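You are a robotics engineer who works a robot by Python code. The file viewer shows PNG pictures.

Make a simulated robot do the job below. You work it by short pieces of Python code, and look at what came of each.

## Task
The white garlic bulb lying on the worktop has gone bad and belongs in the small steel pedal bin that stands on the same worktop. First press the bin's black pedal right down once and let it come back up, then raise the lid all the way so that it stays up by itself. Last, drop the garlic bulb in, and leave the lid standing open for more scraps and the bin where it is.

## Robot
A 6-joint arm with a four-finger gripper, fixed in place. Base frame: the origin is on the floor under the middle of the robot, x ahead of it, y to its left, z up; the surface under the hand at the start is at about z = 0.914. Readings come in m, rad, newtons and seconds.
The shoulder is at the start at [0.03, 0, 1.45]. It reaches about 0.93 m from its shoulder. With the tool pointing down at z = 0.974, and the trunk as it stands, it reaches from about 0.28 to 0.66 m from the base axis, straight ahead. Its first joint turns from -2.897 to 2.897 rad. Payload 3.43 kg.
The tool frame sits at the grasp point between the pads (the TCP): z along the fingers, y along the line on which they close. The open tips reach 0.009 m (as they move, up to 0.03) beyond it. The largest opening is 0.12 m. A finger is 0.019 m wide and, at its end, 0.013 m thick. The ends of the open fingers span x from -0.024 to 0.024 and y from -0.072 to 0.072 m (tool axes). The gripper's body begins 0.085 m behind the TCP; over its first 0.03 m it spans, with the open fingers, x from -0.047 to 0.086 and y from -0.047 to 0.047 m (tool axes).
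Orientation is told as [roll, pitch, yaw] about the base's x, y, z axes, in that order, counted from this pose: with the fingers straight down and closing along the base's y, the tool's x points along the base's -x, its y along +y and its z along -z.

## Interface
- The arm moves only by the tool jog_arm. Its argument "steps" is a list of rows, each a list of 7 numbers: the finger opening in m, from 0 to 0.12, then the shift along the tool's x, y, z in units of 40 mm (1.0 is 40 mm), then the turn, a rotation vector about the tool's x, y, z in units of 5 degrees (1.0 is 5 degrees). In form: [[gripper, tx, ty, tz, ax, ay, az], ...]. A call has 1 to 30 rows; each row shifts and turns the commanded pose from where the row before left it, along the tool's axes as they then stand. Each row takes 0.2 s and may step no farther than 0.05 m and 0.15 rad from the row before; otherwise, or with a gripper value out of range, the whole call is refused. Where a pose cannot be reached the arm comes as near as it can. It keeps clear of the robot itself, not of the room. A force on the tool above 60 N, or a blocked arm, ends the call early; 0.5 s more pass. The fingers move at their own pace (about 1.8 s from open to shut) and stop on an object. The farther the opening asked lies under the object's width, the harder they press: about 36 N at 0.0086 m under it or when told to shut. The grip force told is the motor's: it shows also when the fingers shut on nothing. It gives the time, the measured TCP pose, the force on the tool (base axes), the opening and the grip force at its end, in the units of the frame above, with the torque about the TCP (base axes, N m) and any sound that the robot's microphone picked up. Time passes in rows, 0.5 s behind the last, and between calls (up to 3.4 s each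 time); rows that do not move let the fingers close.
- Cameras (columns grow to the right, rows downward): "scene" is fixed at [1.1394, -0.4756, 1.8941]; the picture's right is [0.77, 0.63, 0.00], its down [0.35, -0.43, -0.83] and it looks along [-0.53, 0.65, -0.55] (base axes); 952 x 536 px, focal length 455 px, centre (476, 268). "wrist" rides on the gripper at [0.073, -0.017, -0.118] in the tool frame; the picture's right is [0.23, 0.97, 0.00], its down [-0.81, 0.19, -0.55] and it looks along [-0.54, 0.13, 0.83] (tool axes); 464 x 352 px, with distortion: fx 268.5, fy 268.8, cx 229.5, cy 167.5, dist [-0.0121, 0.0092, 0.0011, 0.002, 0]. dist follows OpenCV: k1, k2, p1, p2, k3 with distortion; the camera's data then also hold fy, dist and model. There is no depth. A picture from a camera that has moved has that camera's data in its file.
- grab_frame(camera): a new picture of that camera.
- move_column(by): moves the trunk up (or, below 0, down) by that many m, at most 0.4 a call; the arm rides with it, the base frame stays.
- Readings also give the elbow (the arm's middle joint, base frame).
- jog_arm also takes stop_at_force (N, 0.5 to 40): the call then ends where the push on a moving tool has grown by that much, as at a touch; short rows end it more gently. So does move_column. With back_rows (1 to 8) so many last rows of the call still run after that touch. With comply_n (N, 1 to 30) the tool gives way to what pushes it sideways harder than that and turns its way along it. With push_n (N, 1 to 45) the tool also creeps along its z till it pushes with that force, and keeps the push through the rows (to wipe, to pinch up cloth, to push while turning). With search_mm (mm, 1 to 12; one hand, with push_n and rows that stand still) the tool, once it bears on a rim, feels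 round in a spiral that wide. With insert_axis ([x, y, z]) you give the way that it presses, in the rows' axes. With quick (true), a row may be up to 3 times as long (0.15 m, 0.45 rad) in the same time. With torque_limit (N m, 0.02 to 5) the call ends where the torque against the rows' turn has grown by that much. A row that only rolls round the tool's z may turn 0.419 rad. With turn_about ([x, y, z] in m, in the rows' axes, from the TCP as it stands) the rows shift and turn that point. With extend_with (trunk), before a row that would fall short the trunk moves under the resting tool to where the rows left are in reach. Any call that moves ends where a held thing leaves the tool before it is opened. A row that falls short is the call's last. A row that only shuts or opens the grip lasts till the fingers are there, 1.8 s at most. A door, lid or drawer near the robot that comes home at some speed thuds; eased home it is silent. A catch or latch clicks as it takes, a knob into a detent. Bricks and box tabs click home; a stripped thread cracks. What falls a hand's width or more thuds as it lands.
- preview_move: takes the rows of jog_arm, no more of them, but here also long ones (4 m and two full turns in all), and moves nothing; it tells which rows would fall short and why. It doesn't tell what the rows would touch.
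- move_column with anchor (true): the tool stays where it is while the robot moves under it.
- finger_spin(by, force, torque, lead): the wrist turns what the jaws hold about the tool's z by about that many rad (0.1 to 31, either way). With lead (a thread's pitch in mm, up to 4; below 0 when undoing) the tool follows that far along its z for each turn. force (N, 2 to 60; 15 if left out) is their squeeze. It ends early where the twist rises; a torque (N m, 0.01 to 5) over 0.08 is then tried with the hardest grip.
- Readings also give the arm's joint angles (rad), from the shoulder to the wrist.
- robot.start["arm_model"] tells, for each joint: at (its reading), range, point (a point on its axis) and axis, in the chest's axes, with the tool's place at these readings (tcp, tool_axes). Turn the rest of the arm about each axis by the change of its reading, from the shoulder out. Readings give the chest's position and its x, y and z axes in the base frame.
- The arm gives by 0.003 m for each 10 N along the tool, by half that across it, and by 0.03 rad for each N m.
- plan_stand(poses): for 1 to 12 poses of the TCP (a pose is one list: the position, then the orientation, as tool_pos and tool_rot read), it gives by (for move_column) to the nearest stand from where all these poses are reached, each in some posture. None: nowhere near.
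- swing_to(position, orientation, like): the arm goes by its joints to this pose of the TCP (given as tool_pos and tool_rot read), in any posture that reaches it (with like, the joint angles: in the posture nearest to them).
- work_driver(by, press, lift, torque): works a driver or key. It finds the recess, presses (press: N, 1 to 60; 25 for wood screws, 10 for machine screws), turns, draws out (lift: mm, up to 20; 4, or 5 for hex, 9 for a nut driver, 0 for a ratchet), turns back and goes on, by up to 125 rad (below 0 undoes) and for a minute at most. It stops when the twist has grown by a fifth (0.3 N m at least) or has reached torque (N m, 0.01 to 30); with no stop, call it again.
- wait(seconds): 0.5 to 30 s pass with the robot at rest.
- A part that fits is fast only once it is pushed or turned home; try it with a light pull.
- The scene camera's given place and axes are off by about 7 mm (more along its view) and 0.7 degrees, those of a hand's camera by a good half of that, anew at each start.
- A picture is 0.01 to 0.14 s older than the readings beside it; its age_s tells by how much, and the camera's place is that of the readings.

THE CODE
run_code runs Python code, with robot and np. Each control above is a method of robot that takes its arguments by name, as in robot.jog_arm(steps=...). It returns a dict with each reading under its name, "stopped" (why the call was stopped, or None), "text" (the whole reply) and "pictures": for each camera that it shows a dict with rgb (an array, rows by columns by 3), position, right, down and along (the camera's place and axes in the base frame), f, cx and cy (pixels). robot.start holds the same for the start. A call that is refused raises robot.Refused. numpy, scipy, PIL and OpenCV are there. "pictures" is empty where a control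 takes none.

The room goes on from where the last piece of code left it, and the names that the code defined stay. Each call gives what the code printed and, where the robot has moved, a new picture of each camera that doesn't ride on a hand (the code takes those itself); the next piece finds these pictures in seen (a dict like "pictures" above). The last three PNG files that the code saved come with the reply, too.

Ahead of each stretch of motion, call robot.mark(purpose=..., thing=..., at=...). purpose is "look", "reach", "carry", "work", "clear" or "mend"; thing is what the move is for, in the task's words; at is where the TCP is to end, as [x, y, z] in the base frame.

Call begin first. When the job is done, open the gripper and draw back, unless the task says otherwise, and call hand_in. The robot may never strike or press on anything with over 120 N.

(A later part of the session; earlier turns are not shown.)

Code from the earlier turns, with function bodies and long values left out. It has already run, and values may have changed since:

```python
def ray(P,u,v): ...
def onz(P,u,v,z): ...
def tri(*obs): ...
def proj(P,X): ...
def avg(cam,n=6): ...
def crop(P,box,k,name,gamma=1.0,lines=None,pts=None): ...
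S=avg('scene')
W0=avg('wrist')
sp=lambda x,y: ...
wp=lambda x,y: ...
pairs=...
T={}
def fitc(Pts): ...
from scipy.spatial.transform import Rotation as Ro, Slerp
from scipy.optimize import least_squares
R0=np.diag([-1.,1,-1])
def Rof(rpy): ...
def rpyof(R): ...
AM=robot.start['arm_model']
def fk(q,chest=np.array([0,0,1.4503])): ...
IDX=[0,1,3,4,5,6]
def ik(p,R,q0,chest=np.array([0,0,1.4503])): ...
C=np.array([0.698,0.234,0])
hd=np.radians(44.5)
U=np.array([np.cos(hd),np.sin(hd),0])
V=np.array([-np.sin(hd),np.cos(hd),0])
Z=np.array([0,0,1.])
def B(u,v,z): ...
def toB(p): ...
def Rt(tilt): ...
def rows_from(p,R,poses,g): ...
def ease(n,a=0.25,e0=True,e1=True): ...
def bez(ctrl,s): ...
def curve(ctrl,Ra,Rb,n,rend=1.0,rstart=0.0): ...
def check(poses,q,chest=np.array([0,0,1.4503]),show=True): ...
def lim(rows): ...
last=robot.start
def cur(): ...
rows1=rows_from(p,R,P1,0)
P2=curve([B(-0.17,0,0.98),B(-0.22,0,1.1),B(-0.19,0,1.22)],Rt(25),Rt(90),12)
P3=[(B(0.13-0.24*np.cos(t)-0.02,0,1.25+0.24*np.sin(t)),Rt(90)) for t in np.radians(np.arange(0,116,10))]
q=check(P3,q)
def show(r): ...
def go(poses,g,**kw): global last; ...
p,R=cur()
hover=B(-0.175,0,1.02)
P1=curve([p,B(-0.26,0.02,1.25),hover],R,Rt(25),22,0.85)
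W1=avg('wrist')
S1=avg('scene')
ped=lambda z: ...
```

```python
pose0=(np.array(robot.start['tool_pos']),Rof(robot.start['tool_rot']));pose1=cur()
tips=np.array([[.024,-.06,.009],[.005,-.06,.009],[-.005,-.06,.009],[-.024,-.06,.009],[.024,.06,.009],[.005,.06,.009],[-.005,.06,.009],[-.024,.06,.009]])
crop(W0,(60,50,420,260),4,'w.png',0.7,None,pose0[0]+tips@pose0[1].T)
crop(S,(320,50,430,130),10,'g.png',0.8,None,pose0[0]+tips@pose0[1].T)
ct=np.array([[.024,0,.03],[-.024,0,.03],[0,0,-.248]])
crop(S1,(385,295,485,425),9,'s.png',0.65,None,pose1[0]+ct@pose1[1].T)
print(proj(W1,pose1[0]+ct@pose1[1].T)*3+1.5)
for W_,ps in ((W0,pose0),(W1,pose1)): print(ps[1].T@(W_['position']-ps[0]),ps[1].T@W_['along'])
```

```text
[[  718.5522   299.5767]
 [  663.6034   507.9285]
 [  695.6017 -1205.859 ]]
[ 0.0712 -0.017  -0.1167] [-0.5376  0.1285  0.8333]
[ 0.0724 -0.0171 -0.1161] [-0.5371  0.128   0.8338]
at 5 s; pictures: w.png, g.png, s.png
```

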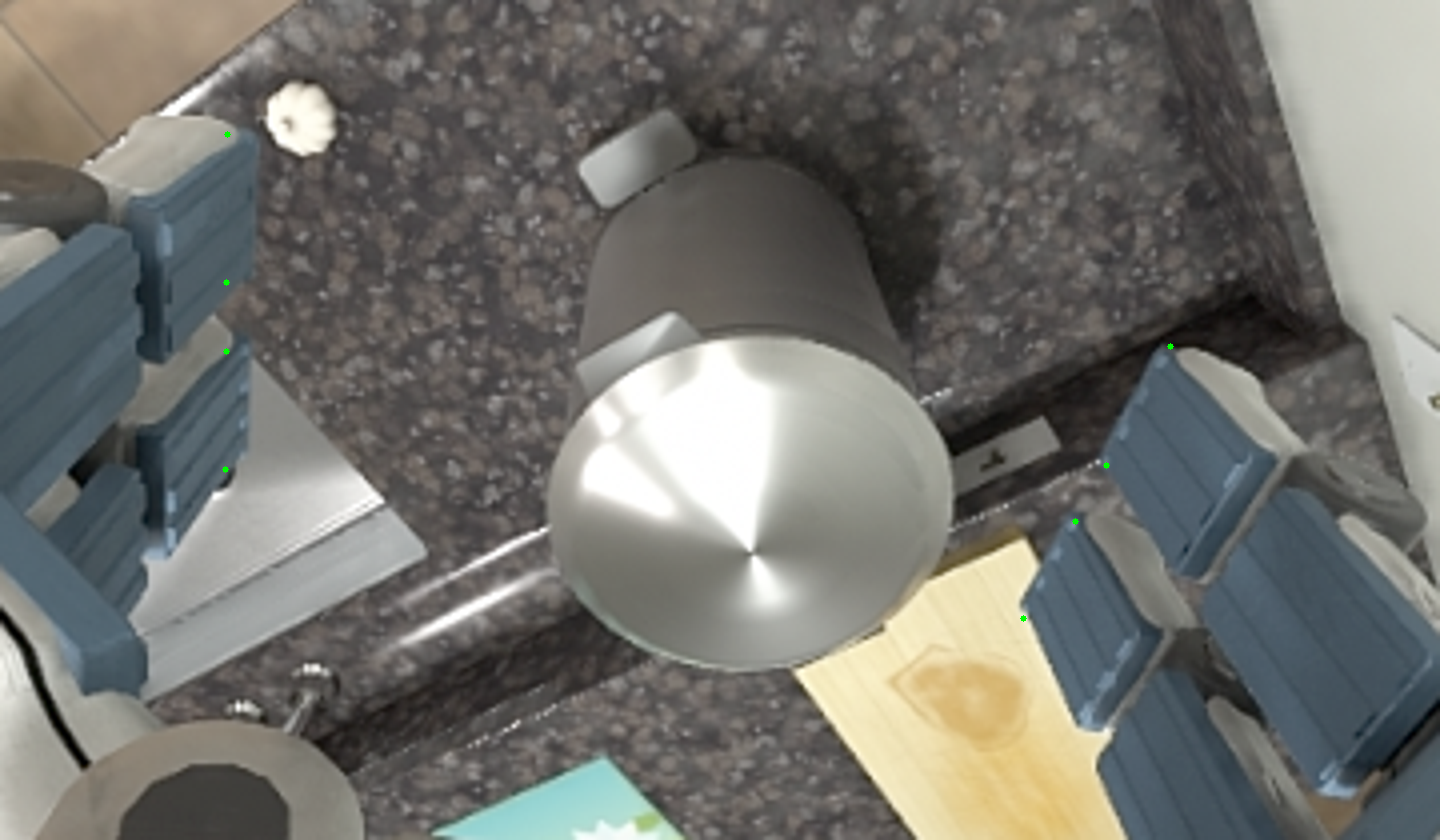

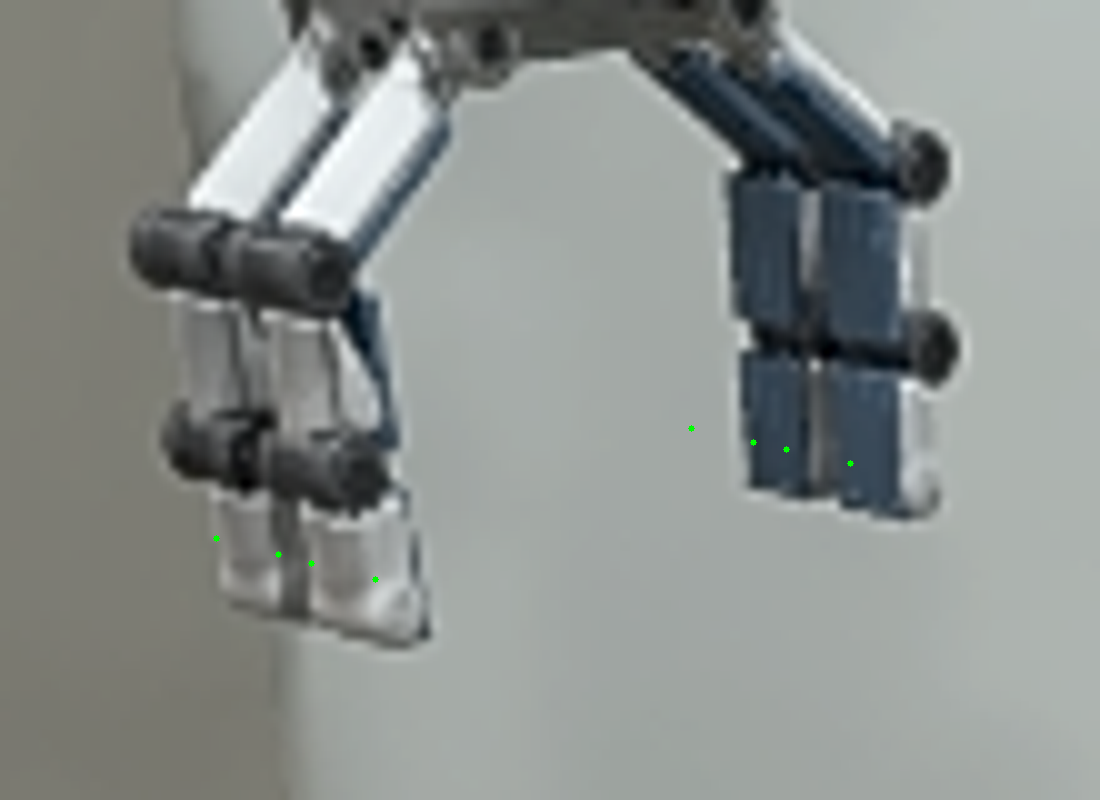

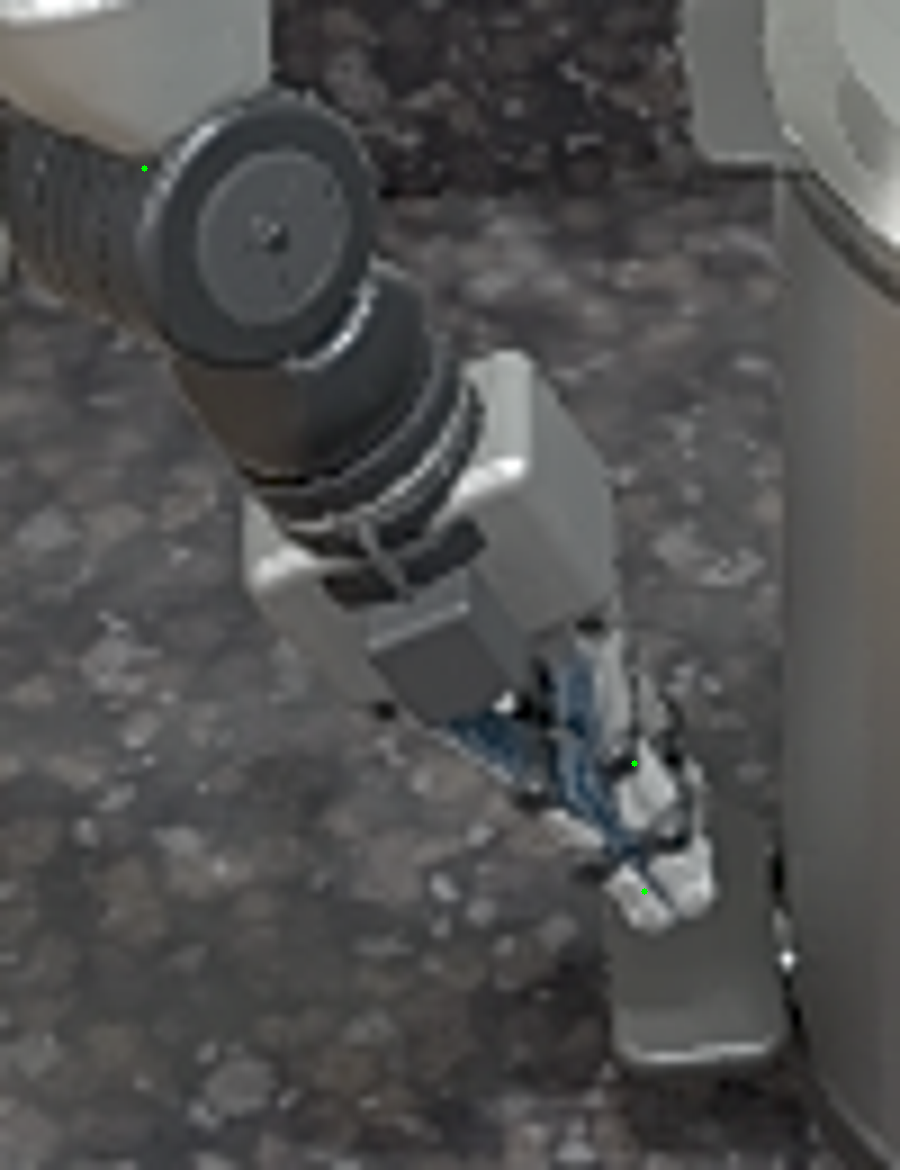

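```python
def corr(P,d):
    Rc=np.c_[P['right'],P['down'],P['along']];Q=dict(P);Q['position']=np.array(P['position'])+Rc@d[:3]
    R2=Rc@Ro.from_rotvec(d[3:]).as_matrix();Q['right'],Q['down'],Q['along']=R2.T;return Q
def px(box,k,x,y): return np.array([box[0]+x/k-.5,box[1]+y/k-.5])
# parameters
names=['cx','cy','hd','po','pi','pw','pz','to','tw','tz','az','tipz','Rb','Rl','lz','gx','gy','gz']
x0=dict(cx=.698,cy=.234,hd=hd,po=-.173,pi=-.126,pw=.045,pz=.945,to=-.146,tw=.034,tz=1.258,az=1.295,tipz=.029,Rb=.125,Rl=.126,lz=1.26,gx=.627,gy=-.143,gz=.935)
def Bm(m,u,v,z): return np.array([m['cx']+u*np.cos(m['hd'])-v*np.sin(m['hd']),m['cy']+u*np.sin(m['hd'])+v*np.cos(m['hd']),z])
F={'ped_of':lambda m:Bm(m,m['po'],m['pw'],m['pz']),'ped_if':lambda m:Bm(m,m['pi'],m['pw'],m['pz']),'ped_in':lambda m:Bm(m,m['pi'],-m['pw'],m['pz']),'ped_on':lambda m:Bm(m,m['po'],-m['pw'],m['pz']),
'tab_f':lambda m:Bm(m,m['to'],m['tw'],m['tz']),'tab_n':lambda m:Bm(m,m['to'],-m['tw'],m['tz']),'apex':lambda m:Bm(m,0,0,m['az']),'g':lambda m:np.array([m['gx'],m['gy'],m['gz']])}
obs=[]
for k,(a,b) in pairs.items():
    obs+=[(S,F[k],np.array(sp(*a)[1:]),.7),(W0,F[k],np.array(wp(*b)[1:]),.7)]
obs+=[(S,F['g'],px((360,240),4,149,995),.7),(W0,F['g'],px((60,50),4,301,119),.7)]
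obs+=[(W1,F['ped_on'],px((0,0),3,578,60),2),(W1,F['ped_in'],px((0,0),3,793,100),2),(W1,F['ped_of'],px((0,0),3,528,466),2)]
tp=lambda ps,t:(lambda m:ps[0]+ps[1]@np.array([t[0],t[1],m['tipz'] if t[2] is None else t[2]]))
for t,uv in [((.024,.06,.009),(748,486)),((-.024,.06,.009),(905,520)),((-.024,-.06,.009),(432,638))]: obs.append((S,tp(pose0,t),px((320,50),10,*uv),.8))
for t,uv in [((.024,.06,.009),(1165,347)),((-.024,.06,.009),(1021,608)),((.024,-.06,.009),(258,135)),((-.024,-.06,.009),(248,452))]: obs.append((W0,tp(pose0,t),px((60,50),4,*uv),3))
obs.append((S1,tp(pose1,(-.024,0,None)),px((385,295),9,679,922),.7))
obs.append((W1,tp(pose1,(.024,0,None)),px((0,0),3,727,298),2.5))
circ=[(S,'base',sp(*p)[1:]) for p in [(210,985),(270,1060),(370,1115),(480,1133),(600,1110),(690,1055),(735,985)]]
circ+=[(W0,'lid',wp(*p)[1:]) for p in [(118,830),(160,680),(280,570),(480,518),(650,545),(770,640),(830,800),(780,950),(620,1070),(450,1105),(250,1050)]]
circ+=[(S,'lid',sp(*p)[1:]) for p in [(181,270),(200,335),(290,425),(400,468),(520,482),(650,460),(780,385),(838,300)]]
def solve():
    def res(x):
        ds,dw=x[:6],x[6:12];m=dict(zip(names,x[12:]));r=[ds[:3]/np.array([.005,.005,.008]),ds[3:]/.009,dw[:3]/.003,dw[3:]/.005,[(m['tipz']-.029)/.001,(m['gz']-.935)/.005]]
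        cc=lambda P:corr(P,dw if 'dist' in P else ds)
        for P,f,uv,s in obs: r.append((proj(cc(P),f(m))[0]-uv)/s)
        for P,k,uv in circ:
            p=onz(cc(P),*uv,.914 if k=='base' else m['lz']);r.append([(np.hypot(p[0]-m['cx'],p[1]-m['cy'])-m['Rb' if k=='base' else 'Rl'])/.003])
        return np.concatenate(r)
    s=least_squares(res,np.r_[np.zeros(12),[x0[n] for n in names]],loss='soft_l1',x_scale=.01)
    sd=np.sqrt(np.diag(np.linalg.inv(s.jac.T@s.jac)))
    print(s.x[:12]);print({n:(round(float(a),4),round(float(b),4)) for n,a,b in zip(names,s.x[12:],sd[12:])});print(s.fun.round(1))
    return s.x[:6],s.x[6:12],dict(zip(names,s.x[12:]))
ds,dw,M=solve()
```

```text
[-0.0031 -0.0038 -0.0057  0.0055 -0.0058 -0.0027 -0.0019  0.0018 -0.005
  0.0022  0.0031 -0.0035]
{'cx': (0.6882, 0.002), 'cy': (0.2328, 0.0023), 'hd': (0.7908, 0.0095), 'po': (-0.1721, 0.0019), 'pi': (-0.124, 0.0019), 'pw': (0.0428, 0.0013), 'pz': (0.9524, 0.0041), 'to': (-0.1446, 0.0014), 'tw': (0.0339, 0.0011), 'tz': (1.2692, 0.0024), 'az': (1.3054, 0.0026), 'tipz': (0.0293, 0.001), 'Rb': (0.1247, 0.0024), 'Rl': (0.1251, 0.001), 'lz': (1.2724, 0.0026), 'gx': (0.6256, 0.0032), 'gy': (-0.1432, 0.0026), 'gz': (0.9272, 0.0049)}
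[ -0.6  -0.8  -0.7   0.6  -0.6  -0.3  -0.6   0.6  -1.7   0.4   0.6  -0.7
   0.3  -1.6   0.9   1.5  -0.4  -0.8  -0.1   1.8  -1.1   1.5   1.1  -1.3
   1.7  -0.5   0.6  -0.6  -0.   -1.3   0.3   0.8   0.1  -0.   -0.3  -0.4
  -0.6   0.3  -0.5  -0.4   0.6  -0.6  -0.4  -0.2   0.1   0.8  -6.4  67.1
 -15.1  59.3  10.9 -60.   -0.4  -0.1  -0.4  -0.    0.3  -0.1  -0.1  -0.5
  -0.   -0.2  -0.   -0.2   0.1   0.4  -0.7  -0.2  -0.2   0.3  -0.3  -0.1
  -0.1  -0.2  -0.3   0.3   0.7  -0.1   0.2   0.3   0.2   0.7  -0.2  -0.3
  -0.3  -0.4   0.5   0.8  -0.4  -0.2   0.7   0.6   0.1  -1.4  -2.3  -0. ]
at 5 s; pictures: none, as the robot has not moved
```

```python
obs[16:19]=[(W1,F['ped_of'],px((0,0),3,578,60),2),(W1,F['ped_if'],px((0,0),3,793,100),2),(W1,F['ped_on'],px((0,0),3,528,466),2)]
ds,dw,M=solve()
def setframe(M):
    global C,hd,U,V
    C=np.array([M['cx'],M['cy'],0]);hd=M['hd'];U=np.array([np.cos(hd),np.sin(hd),0]);V=np.array([-np.sin(hd),np.cos(hd),0])
setframe(M)
p,R=cur();print(toB(p),'tip',toB(p+R@[0,0,.029]),toB(p+R@[0,.013,.027]),toB(p+R@[0,-.009,.029]),'knuckle',toB(p+R@[0,.02,0]))
```

```text
[-0.0027 -0.0028 -0.0036  0.0068 -0.0073 -0.0008 -0.002   0.0023 -0.0026
  0.0073  0.0055 -0.0028]
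{'cx': (0.6856, 0.0016), 'cy': (0.2334, 0.0016), 'hd': (0.7842, 0.0085), 'po': (-0.1733, 0.0015), 'pi': (-0.1253, 0.0016), 'pw': (0.0463, 0.0008), 'pz': (0.9524, 0.0022), 'to': (-0.1442, 0.0014), 'tw': (0.0337, 0.0011), 'tz': (1.2681, 0.0021), 'az': (1.3041, 0.0023), 'tipz': (0.0288, 0.001), 'Rb': (0.125, 0.002), 'Rl': (0.1246, 0.0009), 'lz': (1.2707, 0.0022), 'gx': (0.6217, 0.0026), 'gy': (-0.1418, 0.002), 'gz': (0.9248, 0.0041)}
[-0.5 -0.6 -0.4  0.8 -0.8 -0.1 -0.7  0.8 -0.9  1.5  1.1 -0.6 -0.2 -2.
  0.6 -0.3  0.7 -1.9 -0.6  0.  -0.   0.6  0.6 -0.1 -0.2  0.2  0.1  0.5
 -1.8 -0.8  0.5  0.6  0.6 -0.2 -0.4 -0.8 -0.3 -0.  -0.7 -0.3  0.6 -0.5
 -0.2 -0.3 -0.1  0.5  1.1  0.3 -0.6  0.9 -0.5 -0.1 -0.3 -0.1 -0.2 -0.
  0.3 -0.1  0.3 -0.5  0.2  0.2 -0.8 -0.6 -0.7  0.6  0.3  0.4 -0.3  0.2
 -0.2  0.1  0.  -0.1 -0.4  0.2  0.4 -0.1  0.2  0.2  0.1  0.7 -0.1 -0.2
 -0.2 -0.5  0.3  0.6 -0.4 -0.3  0.6  0.5  0.1 -1.3 -2.1  0.3]
[-0.166  -0.0081  1.0185] tip [-0.1537 -0.008   0.9922] [-0.1428 -0.0081  0.9996] [-0.1618 -0.008   0.9884] knuckle [-0.1479 -0.0081  1.027 ]
at 5 s; pictures: none, as the robot has not moved
```

```python
R25=Rt(25)
robot.mark(purpose='work',thing="the bin's black pedal",at=B(-0.163,0,0.955).tolist())
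path=[B(-.165,-.005,1.011),B(-.1635,-.002,1.0),B(-.163,0,.991)]+[B(-.163,0,z) for z in (.986,.982,.978,.974,.970,.967)]
go([(x,R25) for x in path],0.0,stop_at_force=30)
W2=avg('wrist');S2=avg('scene')
crop(W2,(0,0,464,352),2,'w.png',0.7)
crop(S2,(380,150,660,450),4,'s.png',0.7)
```

```text
lim (np.float64(0.011499999999999906), np.float64(0.004738701712612414))
clock: 7.8
tool_pos: [0.5692, 0.1193, 0.974]
tool_rot: [0.437, 0.003, -0.791]
ft_force: [-1.5, -0.5, 13.1]
wrist_torque: [0.07, -0.01, 0.03]
gripper_width: 0.0001
grip_force: 28.9
joint angles: [-0.098, 1.312, 0.0, 1.574, 1.888, 0.284, -0.963]
elbow: [0.3796, 0.034, 1.504]
joints allow a turn about the tool's z of: [4.014, -2.094]
trunk travel left (down, up): [-0.362, 0.078]
chest position: [-0.002, -0.0001, 1.45]
chest axes: [[1.0, 0.0, 0.0011], [0.0, 1.0, 0.0002], [-0.0011, -0.0002, 1.0]]
B: [-0.1631  0.0014  0.974 ]
at 8 s; pictures: scene, w.png, s.png
```

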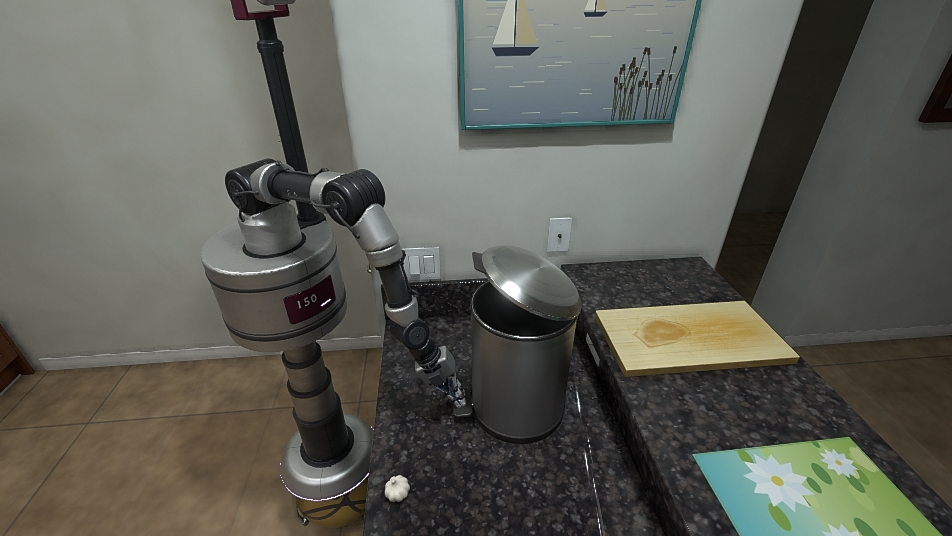

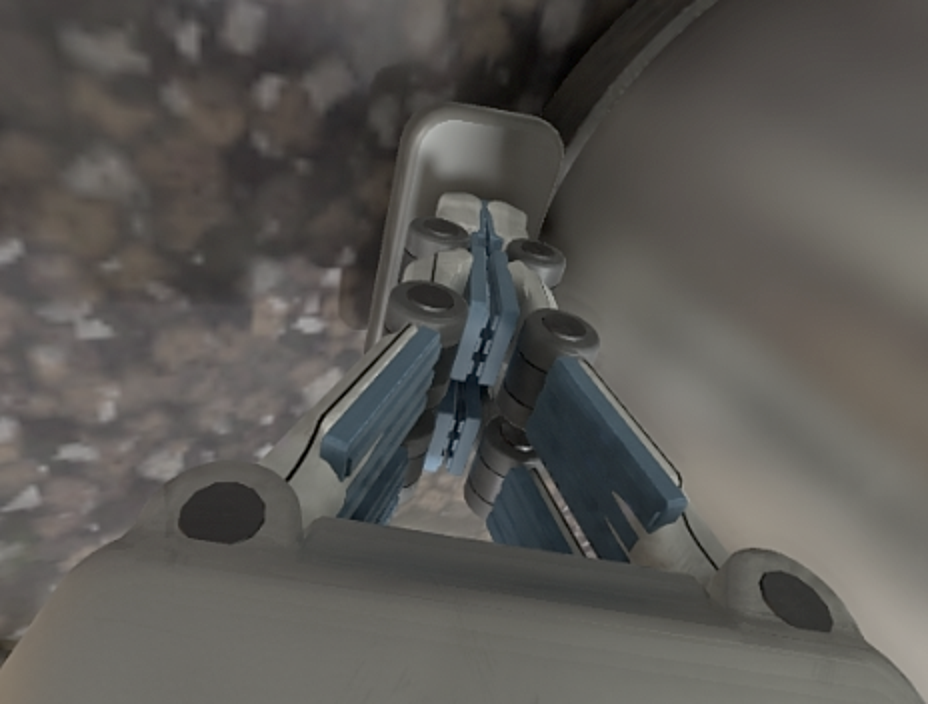

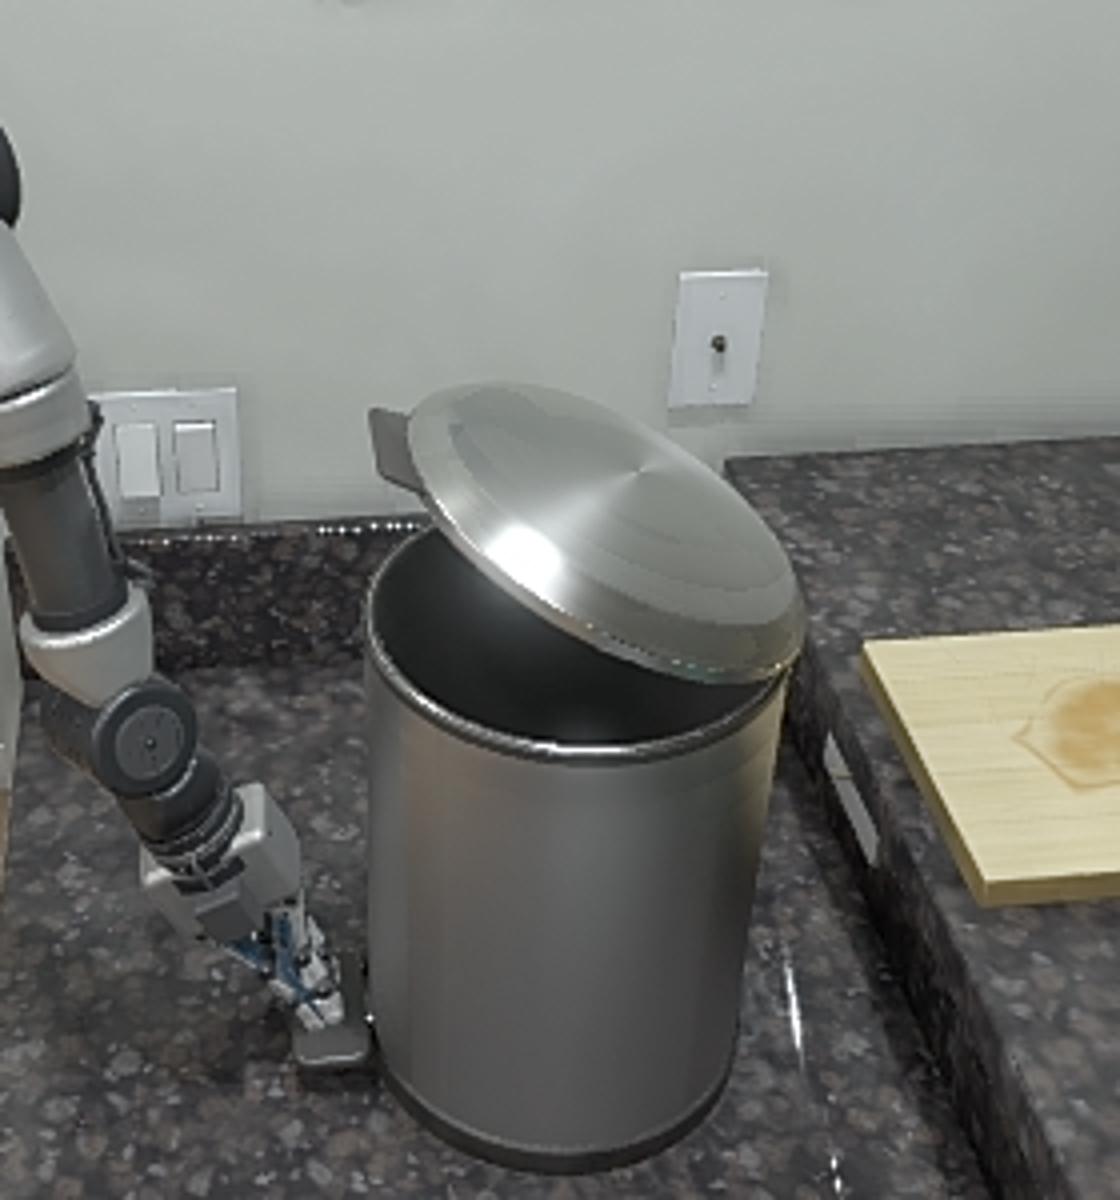

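```python
p,R=cur()
go([(p-Z*0.0022*(i+1)+U*0.00015*(i+1),R) for i in range(13)],0.0,stop_at_force=10)
W3=avg('wrist');S3=avg('scene')
crop(W3,(0,0,464,352),2,'w.png',0.7)
crop(S3,(380,150,660,450),4,'s.png',0.7)
```

```text
lim (np.float64(0.0022051077071200856), np.float64(0.0))
clock: 10.8
tool_pos: [0.572, 0.1204, 0.957]
tool_rot: [0.441, 0.001, -0.793]
ft_force: [-0.6, 0.0, 4.5]
wrist_torque: [0.01, 0.03, 0.02]
gripper_width: 0.0001
grip_force: 29.0
joint angles: [-0.098, 1.36, 0.0, 1.536, 1.929, 0.291, -1.005]
elbow: [0.3825, 0.0368, 1.4901]
joints allow a turn about the tool's z of: [4.014, -1.92]
trunk travel left (down, up): [-0.362, 0.078]
chest position: [-0.001, 0.0004, 1.4501]
chest axes: [[1.0, 0.0, 0.0006], [0.0, 1.0, 0.0002], [-0.0006, -0.0002, 1.0]]
heard: click
stopped in row 11: the force on the tool changed by as much as was asked; the commanded pose now lies on the row's line, as far along as the tool got
B: [-0.1603  0.0002  0.957 ]
at 11 s; pictures: scene, w.png, s.png
```

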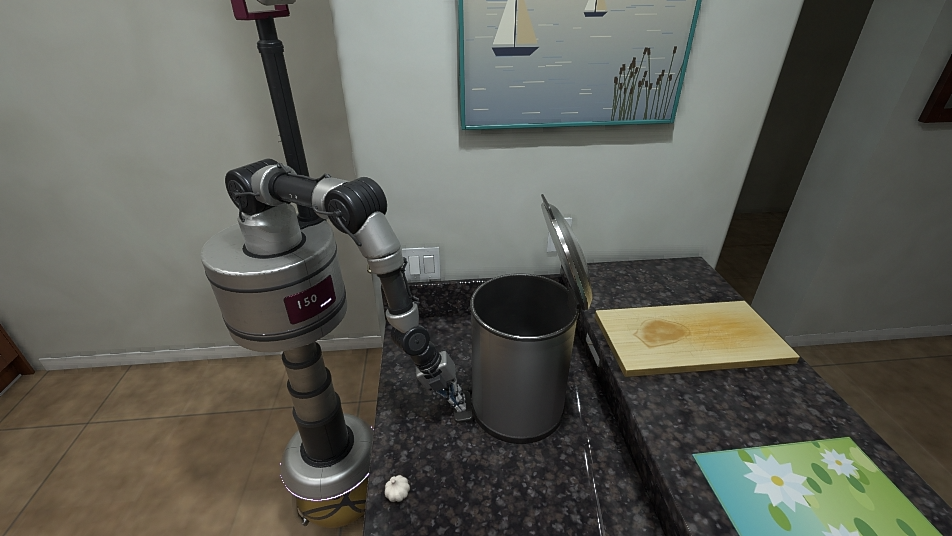

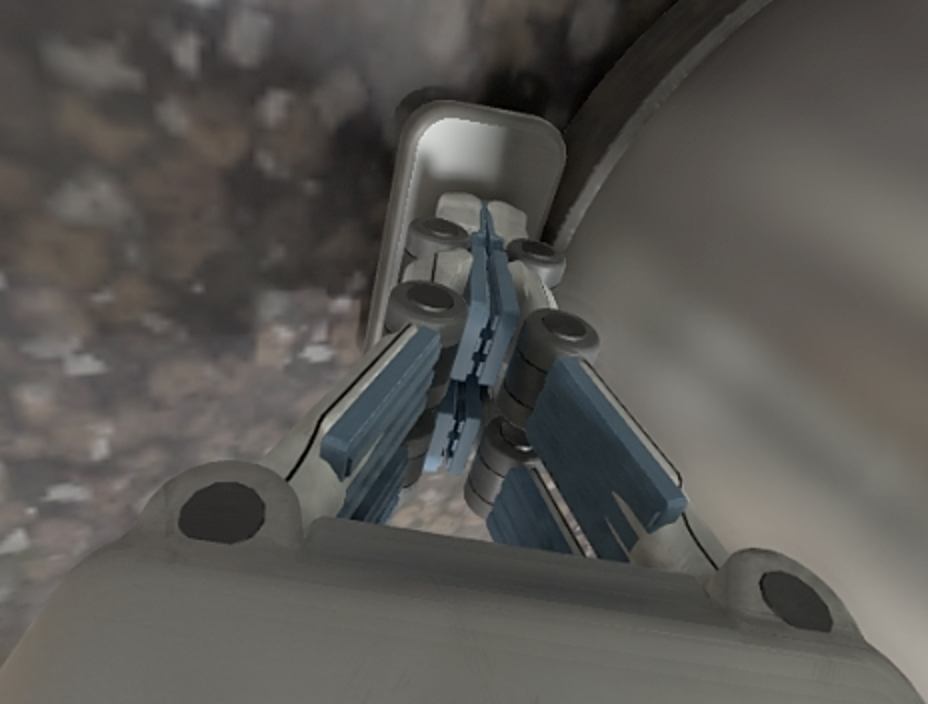

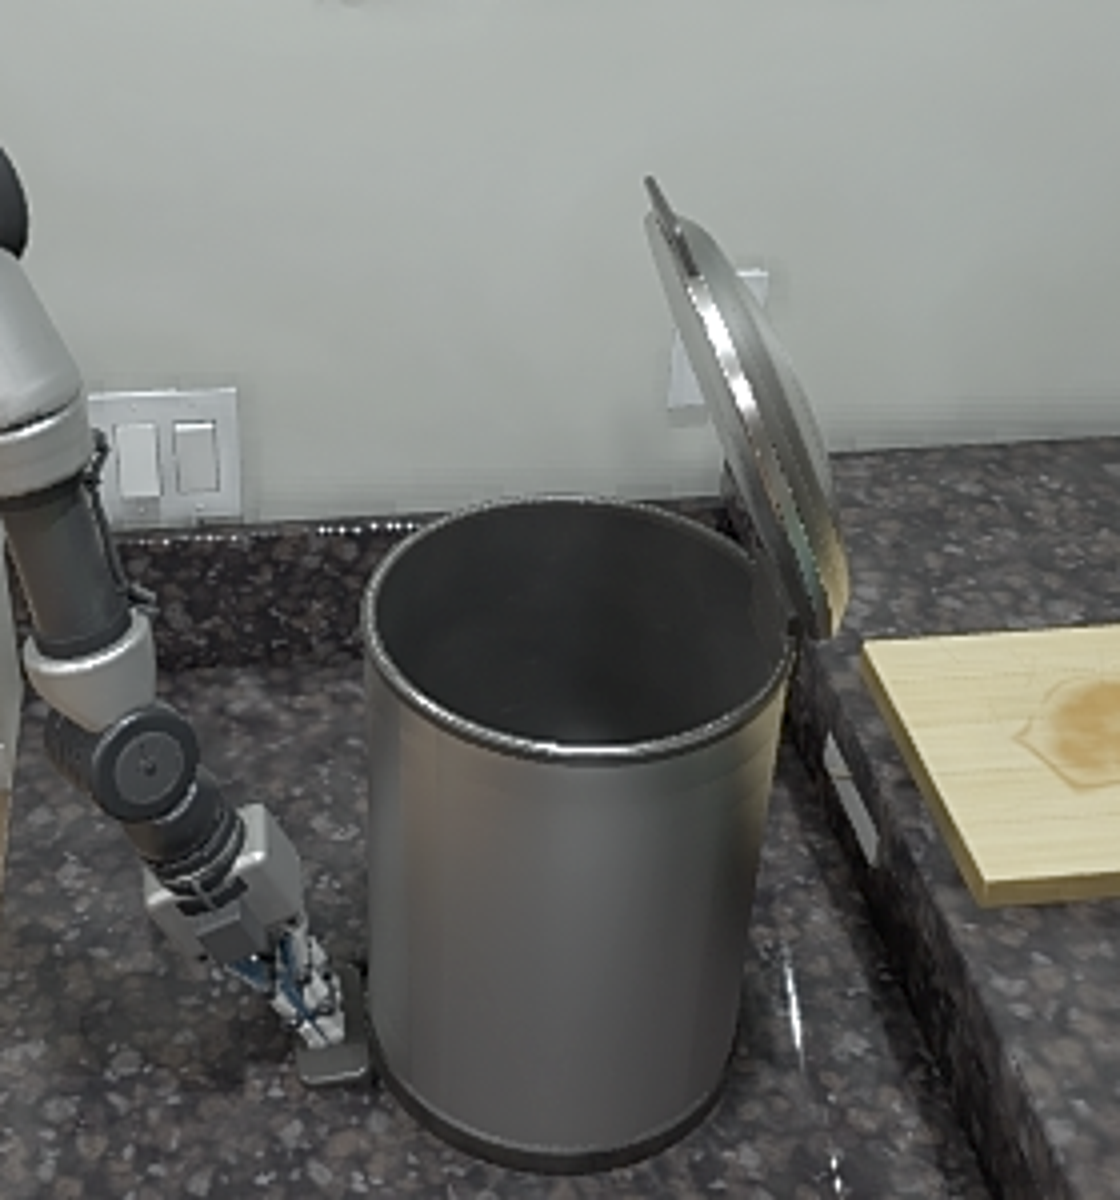

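```python
crop(S3,(460,185,610,345),7,'s.png',0.6)
crop(S2,(460,235,600,345),8,'g.png',0.6)
Sc=corr(S,ds)
def onv(P,uv,v):
    o,d=ray(P,*uv);t=(v-(o-C)@V)/(d@V);return toB(o+t*d)
print('closed',onv(Sc,sp(120,236)[1:],M['tw']),onv(Sc,sp(135,350)[1:],-M['tw']),onv(Sc,sp(512,194)[1:],0))
print('mid',onv(Sc,px((380,150),4,368,406),M['tw']),onv(Sc,px((380,150),4,377,478),-M['tw']),onv(Sc,px((380,150),4,643,470),0))
print('top',onv(Sc,px((380,150),4,650,176),M['tw']))
```

```text
closed [-0.145   0.0337  1.2693] [-0.1436 -0.0337  1.2664] [0.0013 0.     1.3033]
mid [-0.1159  0.0337  1.3841] [-0.1168 -0.0337  1.3807] [ 0.0327 -0.      1.3546]
top [0.0316 0.0337 1.5141]
at 11 s; pictures: s.png, g.png
```

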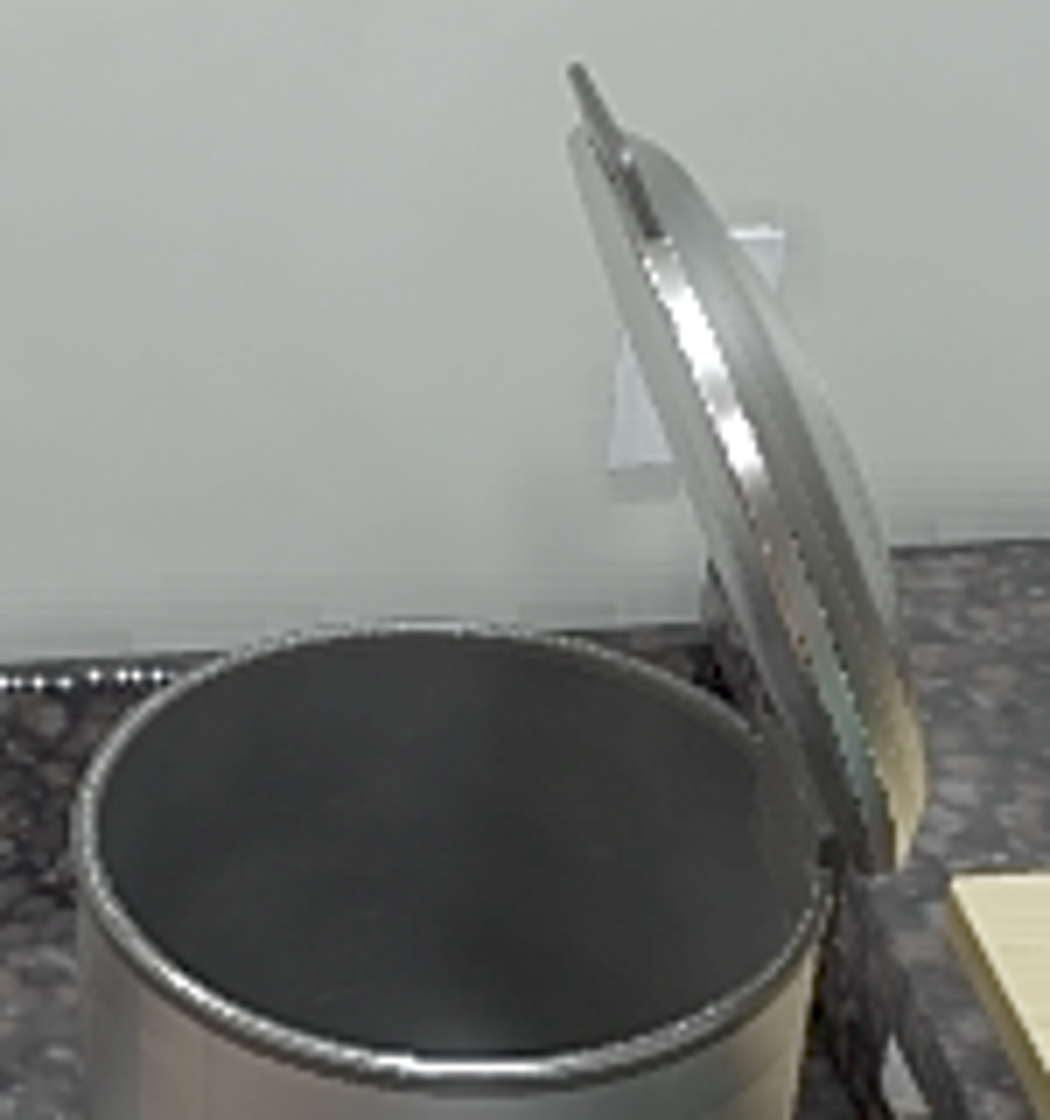

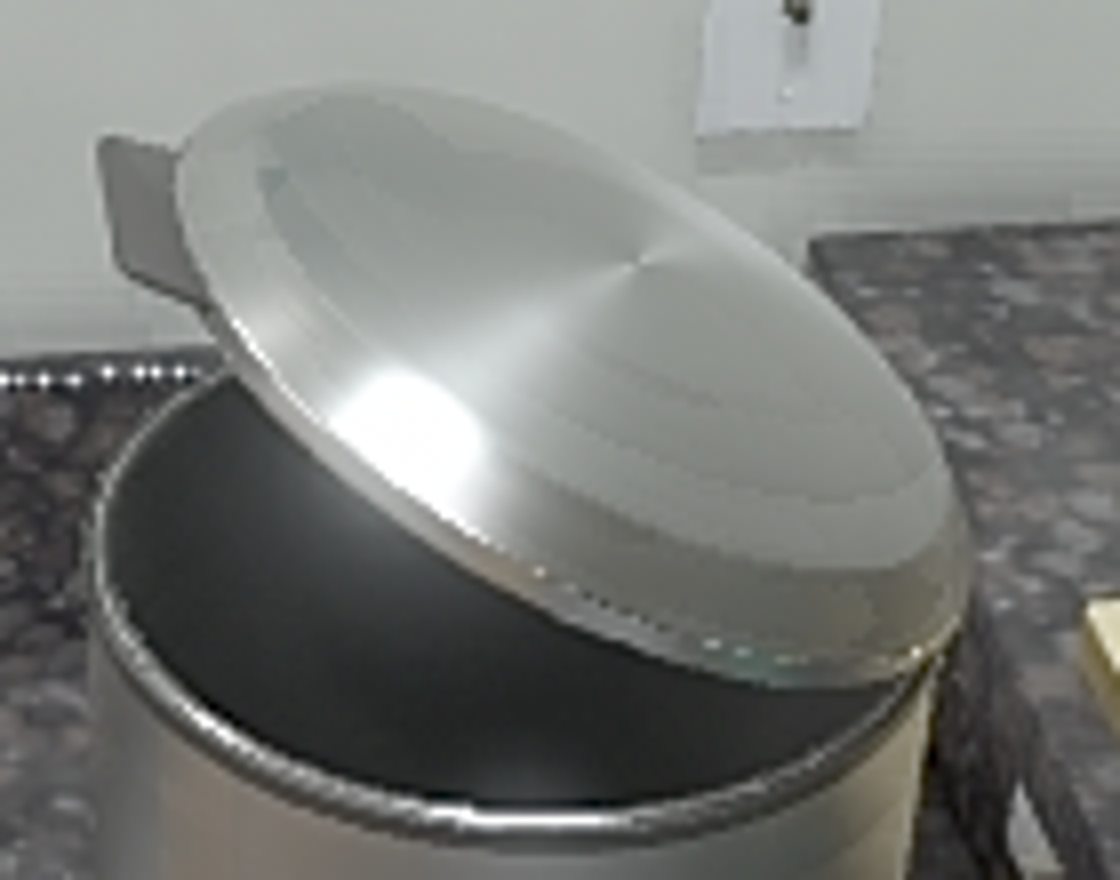

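```python
print(fitc([(-0.145,1.2693),(-0.1159,1.3841),(0.0316,1.5141)]))
p,R=cur()
up=[(p+Z*dz-U*0.1*dz,R) for dz in np.cumsum([.003,.004,.004,.004,.004,.003,.003,.003,.003,.004])]
robot.mark(purpose='clear',thing="the bin's black pedal",at=up[-1][0].tolist())
go(up,0.0)
S4=robot.grab_frame(camera='scene')['pictures']['scene']
crop(S4,(380,150,660,450),3,'g.png',0.7)
p,R=cur()
pre=B(-0.174,0,1.222)
P2=curve([p,B(-0.175,0,1.04),B(-0.20,0,1.15),pre],R,Rt(90),16,0.95,0.03)
print(robot.preview_move(steps=rows_from(p,R,P2,0))['text'])
robot.mark(purpose='reach',thing="the bin's lid",at=pre.tolist())
go(P2,0.0)
W5=avg('wrist');S5=avg('scene');pose5=cur()
tabL=np.array([B(-.12,-M['tw'],M['tz']),B(M['to'],-M['tw'],M['tz']),B(M['to'],M['tw'],M['tz']),B(-.12,M['tw'],M['tz'])])
ring=lambda r,z,a0=120,a1=240:np.array([B(r*np.cos(a),r*np.sin(a),z) for a in np.radians(np.linspace(a0,a1,60))])
crop(corr(W5,dw),(0,0,464,352),3,'w.png',0.7,[tabL,ring(.125,1.26)])
crop(corr(S5,ds),(380,250,600,450),5,'s.png',0.65,[tabL],[pose5[0]+pose5[1]@[-.024,0,.029]])
```

```text
(array([0.1222, 1.2627]), np.float64(0.2672469107283728), np.float64(5.420041643602624e-16))
lim (np.float64(0.004019950248448365), np.float64(0.0))
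clock: 13.1
tool_pos: [0.567, 0.1174, 0.9886]
tool_rot: [0.438, 0.002, -0.792]
ft_force: [-0.5, 0.5, 0.5]
wrist_torque: [0.01, -0.03, 0.01]
gripper_width: 0.0001
grip_force: 28.9
joint angles: [-0.094, 1.267, 0.0, 1.627, 1.908, 0.29, -0.988]
elbow: [0.3762, 0.0337, 1.5203]
joints allow a turn about the tool's z of: [4.014, -2.094]
trunk travel left (down, up): [-0.362, 0.078]
chest position: [-0.0, -0.0002, 1.4494]
chest axes: [[1.0, 0.0, 0.0], [0.0, 1.0, -0.0001], [0.0, 0.0001, 1.0]]
heard: thud
B: [-0.166   0.0016  0.9886]
every row is in reach
lim (np.float64(0.018445035290667308), np.float64(0.0961959790379279))
clock: 16.8
tool_pos: [0.5632, 0.1123, 1.2225]
tool_rot: [1.564, -0.003, -0.783]
ft_force: [-0.6, 0.2, 0.1]
wrist_torque: [0.0, -0.01, 0.0]
gripper_width: 0.0001
grip_force: 29.0
joint angles: [0.176, 1.176, 0.0, 2.007, 2.178, 1.588, -1.607]
elbow: [0.3661, -0.0589, 1.554]
joints allow a turn about the tool's z of: [4.538, -1.396]
trunk travel left (down, up): [-0.362, 0.078]
chest position: [0.0001, -0.0004, 1.4494]
chest axes: [[1.0, 0.0, 0.0], [0.0, 1.0, 0.0001], [0.0, -0.0001, 1.0]]
B: [-0.1722  0.0007  1.2225]
at 17 s; pictures: scene, g.png, w.png, s.png
```

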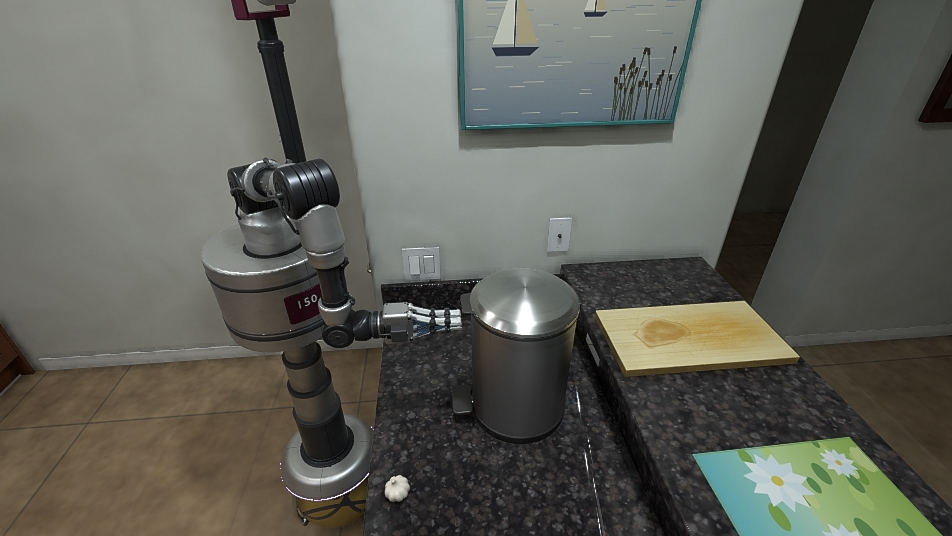

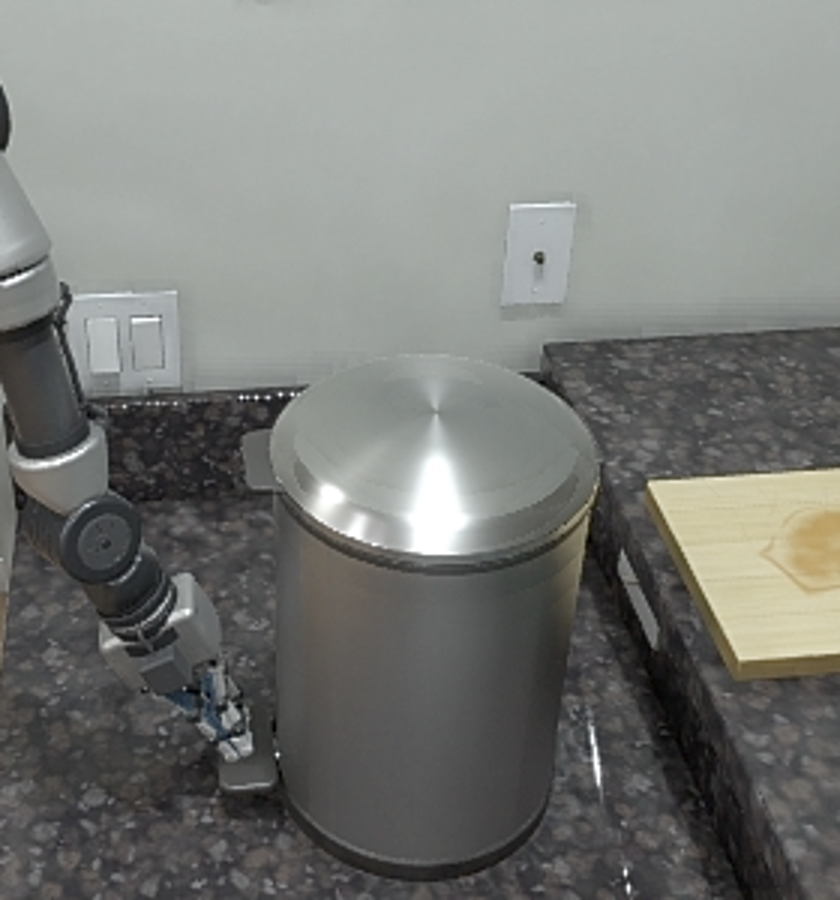

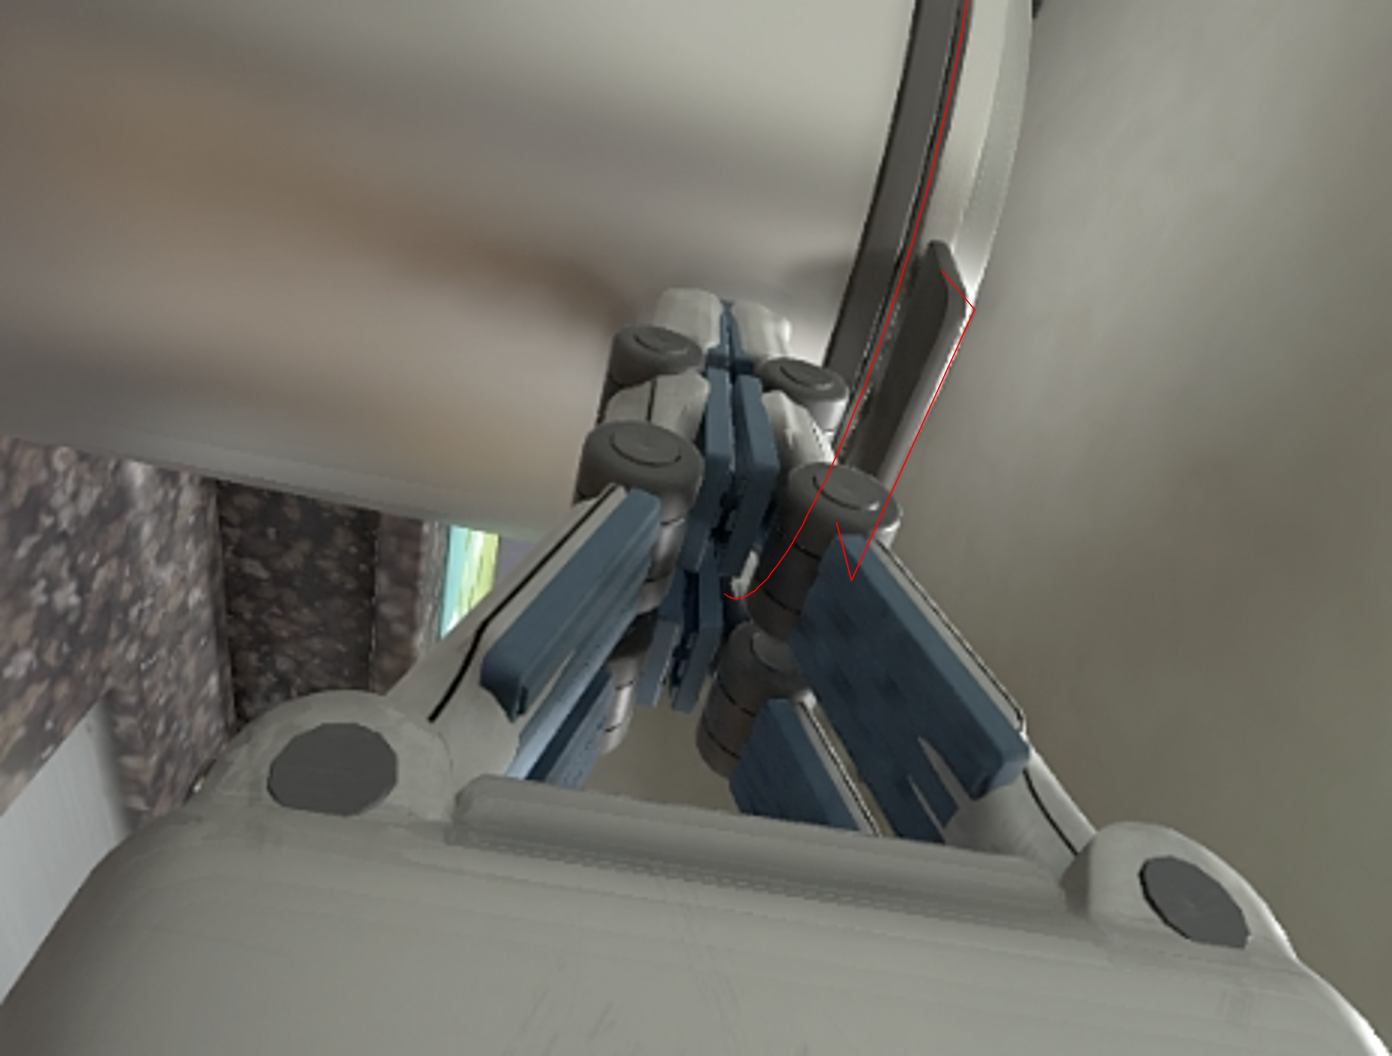

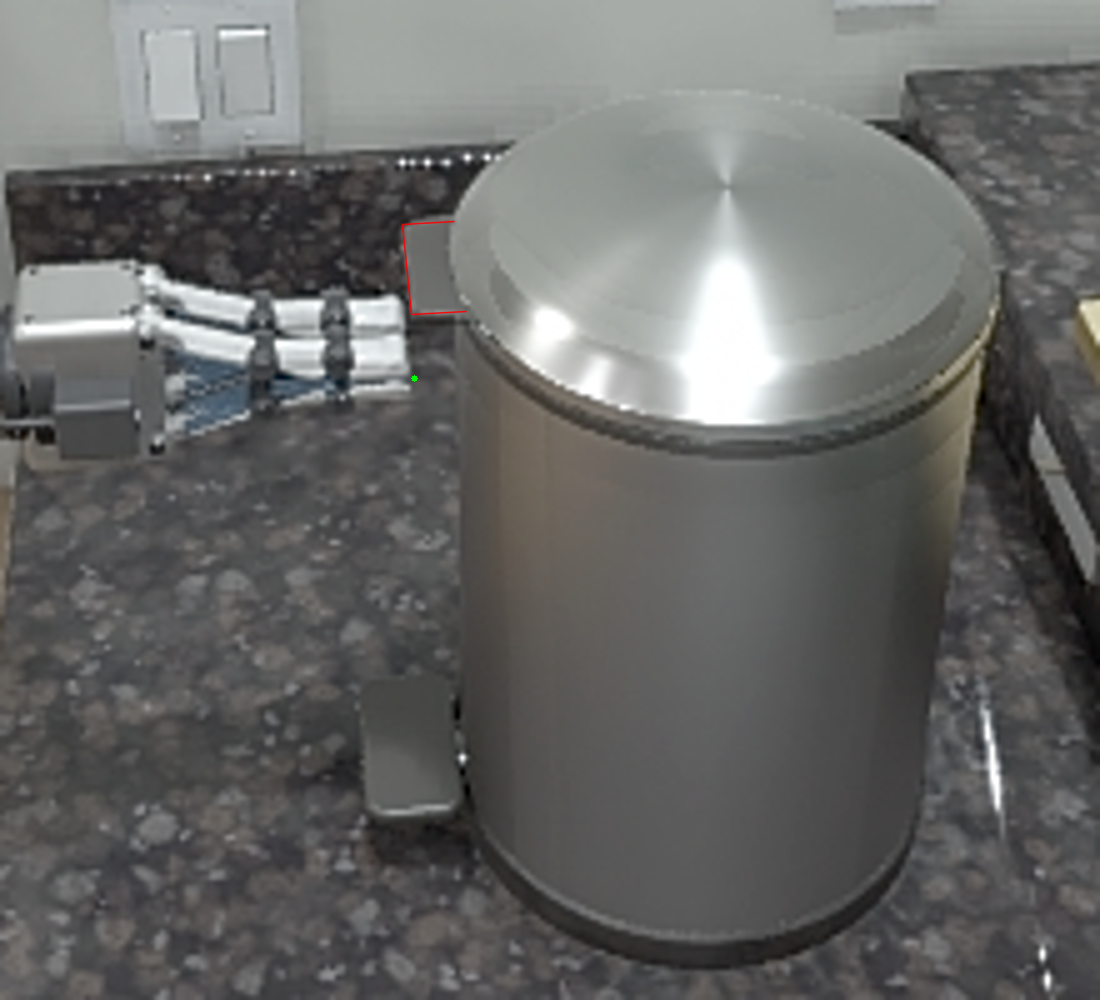

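```python
H=np.array([0.1222,1.2627])
def arc(th):
    r=np.interp(th,[0,62,90],[0.2567,0.2567,0.243]);t=np.radians(th)
    return B(H[0]-r*np.cos(t)-0.024,0,H[1]+r*np.sin(t)-0.008)
R90=Rt(90)
ths=np.cumsum([1.5,2.5,3.5]+[4.5]*14+[4,3,2,1])-1
path=[B(-.168,0,1.226),B(-.162,0,1.233),B(-.1588,0,1.242),arc(-1)]+[arc(t) for t in ths]
print(ths[-1],toB(path[-1]))
p,R=cur();print(robot.preview_move(steps=rows_from(p,R,[(x,R90) for x in path],0))['text'])
robot.mark(purpose='work',thing="the bin's lid",at=path[-1].tolist())
go([(x,R90) for x in path],0.0)
W6=avg('wrist');S6=avg('scene')
crop(W6,(0,0,464,352),2,'w.png',0.7)
crop(S6,(420,150,660,450),4,'s.png',0.7)
```

```text
79.5 [ 0.053  -0.      1.4987]
every row is in reach
lim (np.float64(0.020155989410705927), np.float64(0.0082662981260003))
clock: 22.2
tool_pos: [0.7235, 0.2689, 1.499]
tool_rot: [1.574, -0.004, -0.784]
ft_force: [0.4, -0.7, -0.1]
wrist_torque: [-0.03, -0.03, 0.0]
gripper_width: 0.0001
grip_force: 28.8
joint angles: [-0.178, 0.721, 0.0, 1.592, 2.342, 0.922, -1.016]
elbow: [0.2885, 0.0477, 1.691]
joints allow a turn about the tool's z of: [4.014, -1.92]
trunk travel left (down, up): [-0.362, 0.078]
chest position: [-0.0, -0.0002, 1.4494]
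chest axes: [[1.0, 0.0, 0.0], [0.0, 1.0, 0.0], [0.0, 0.0, 1.0]]
B: [ 0.0518 -0.0016  1.499 ]
at 22 s; pictures: scene, w.png, s.png
```

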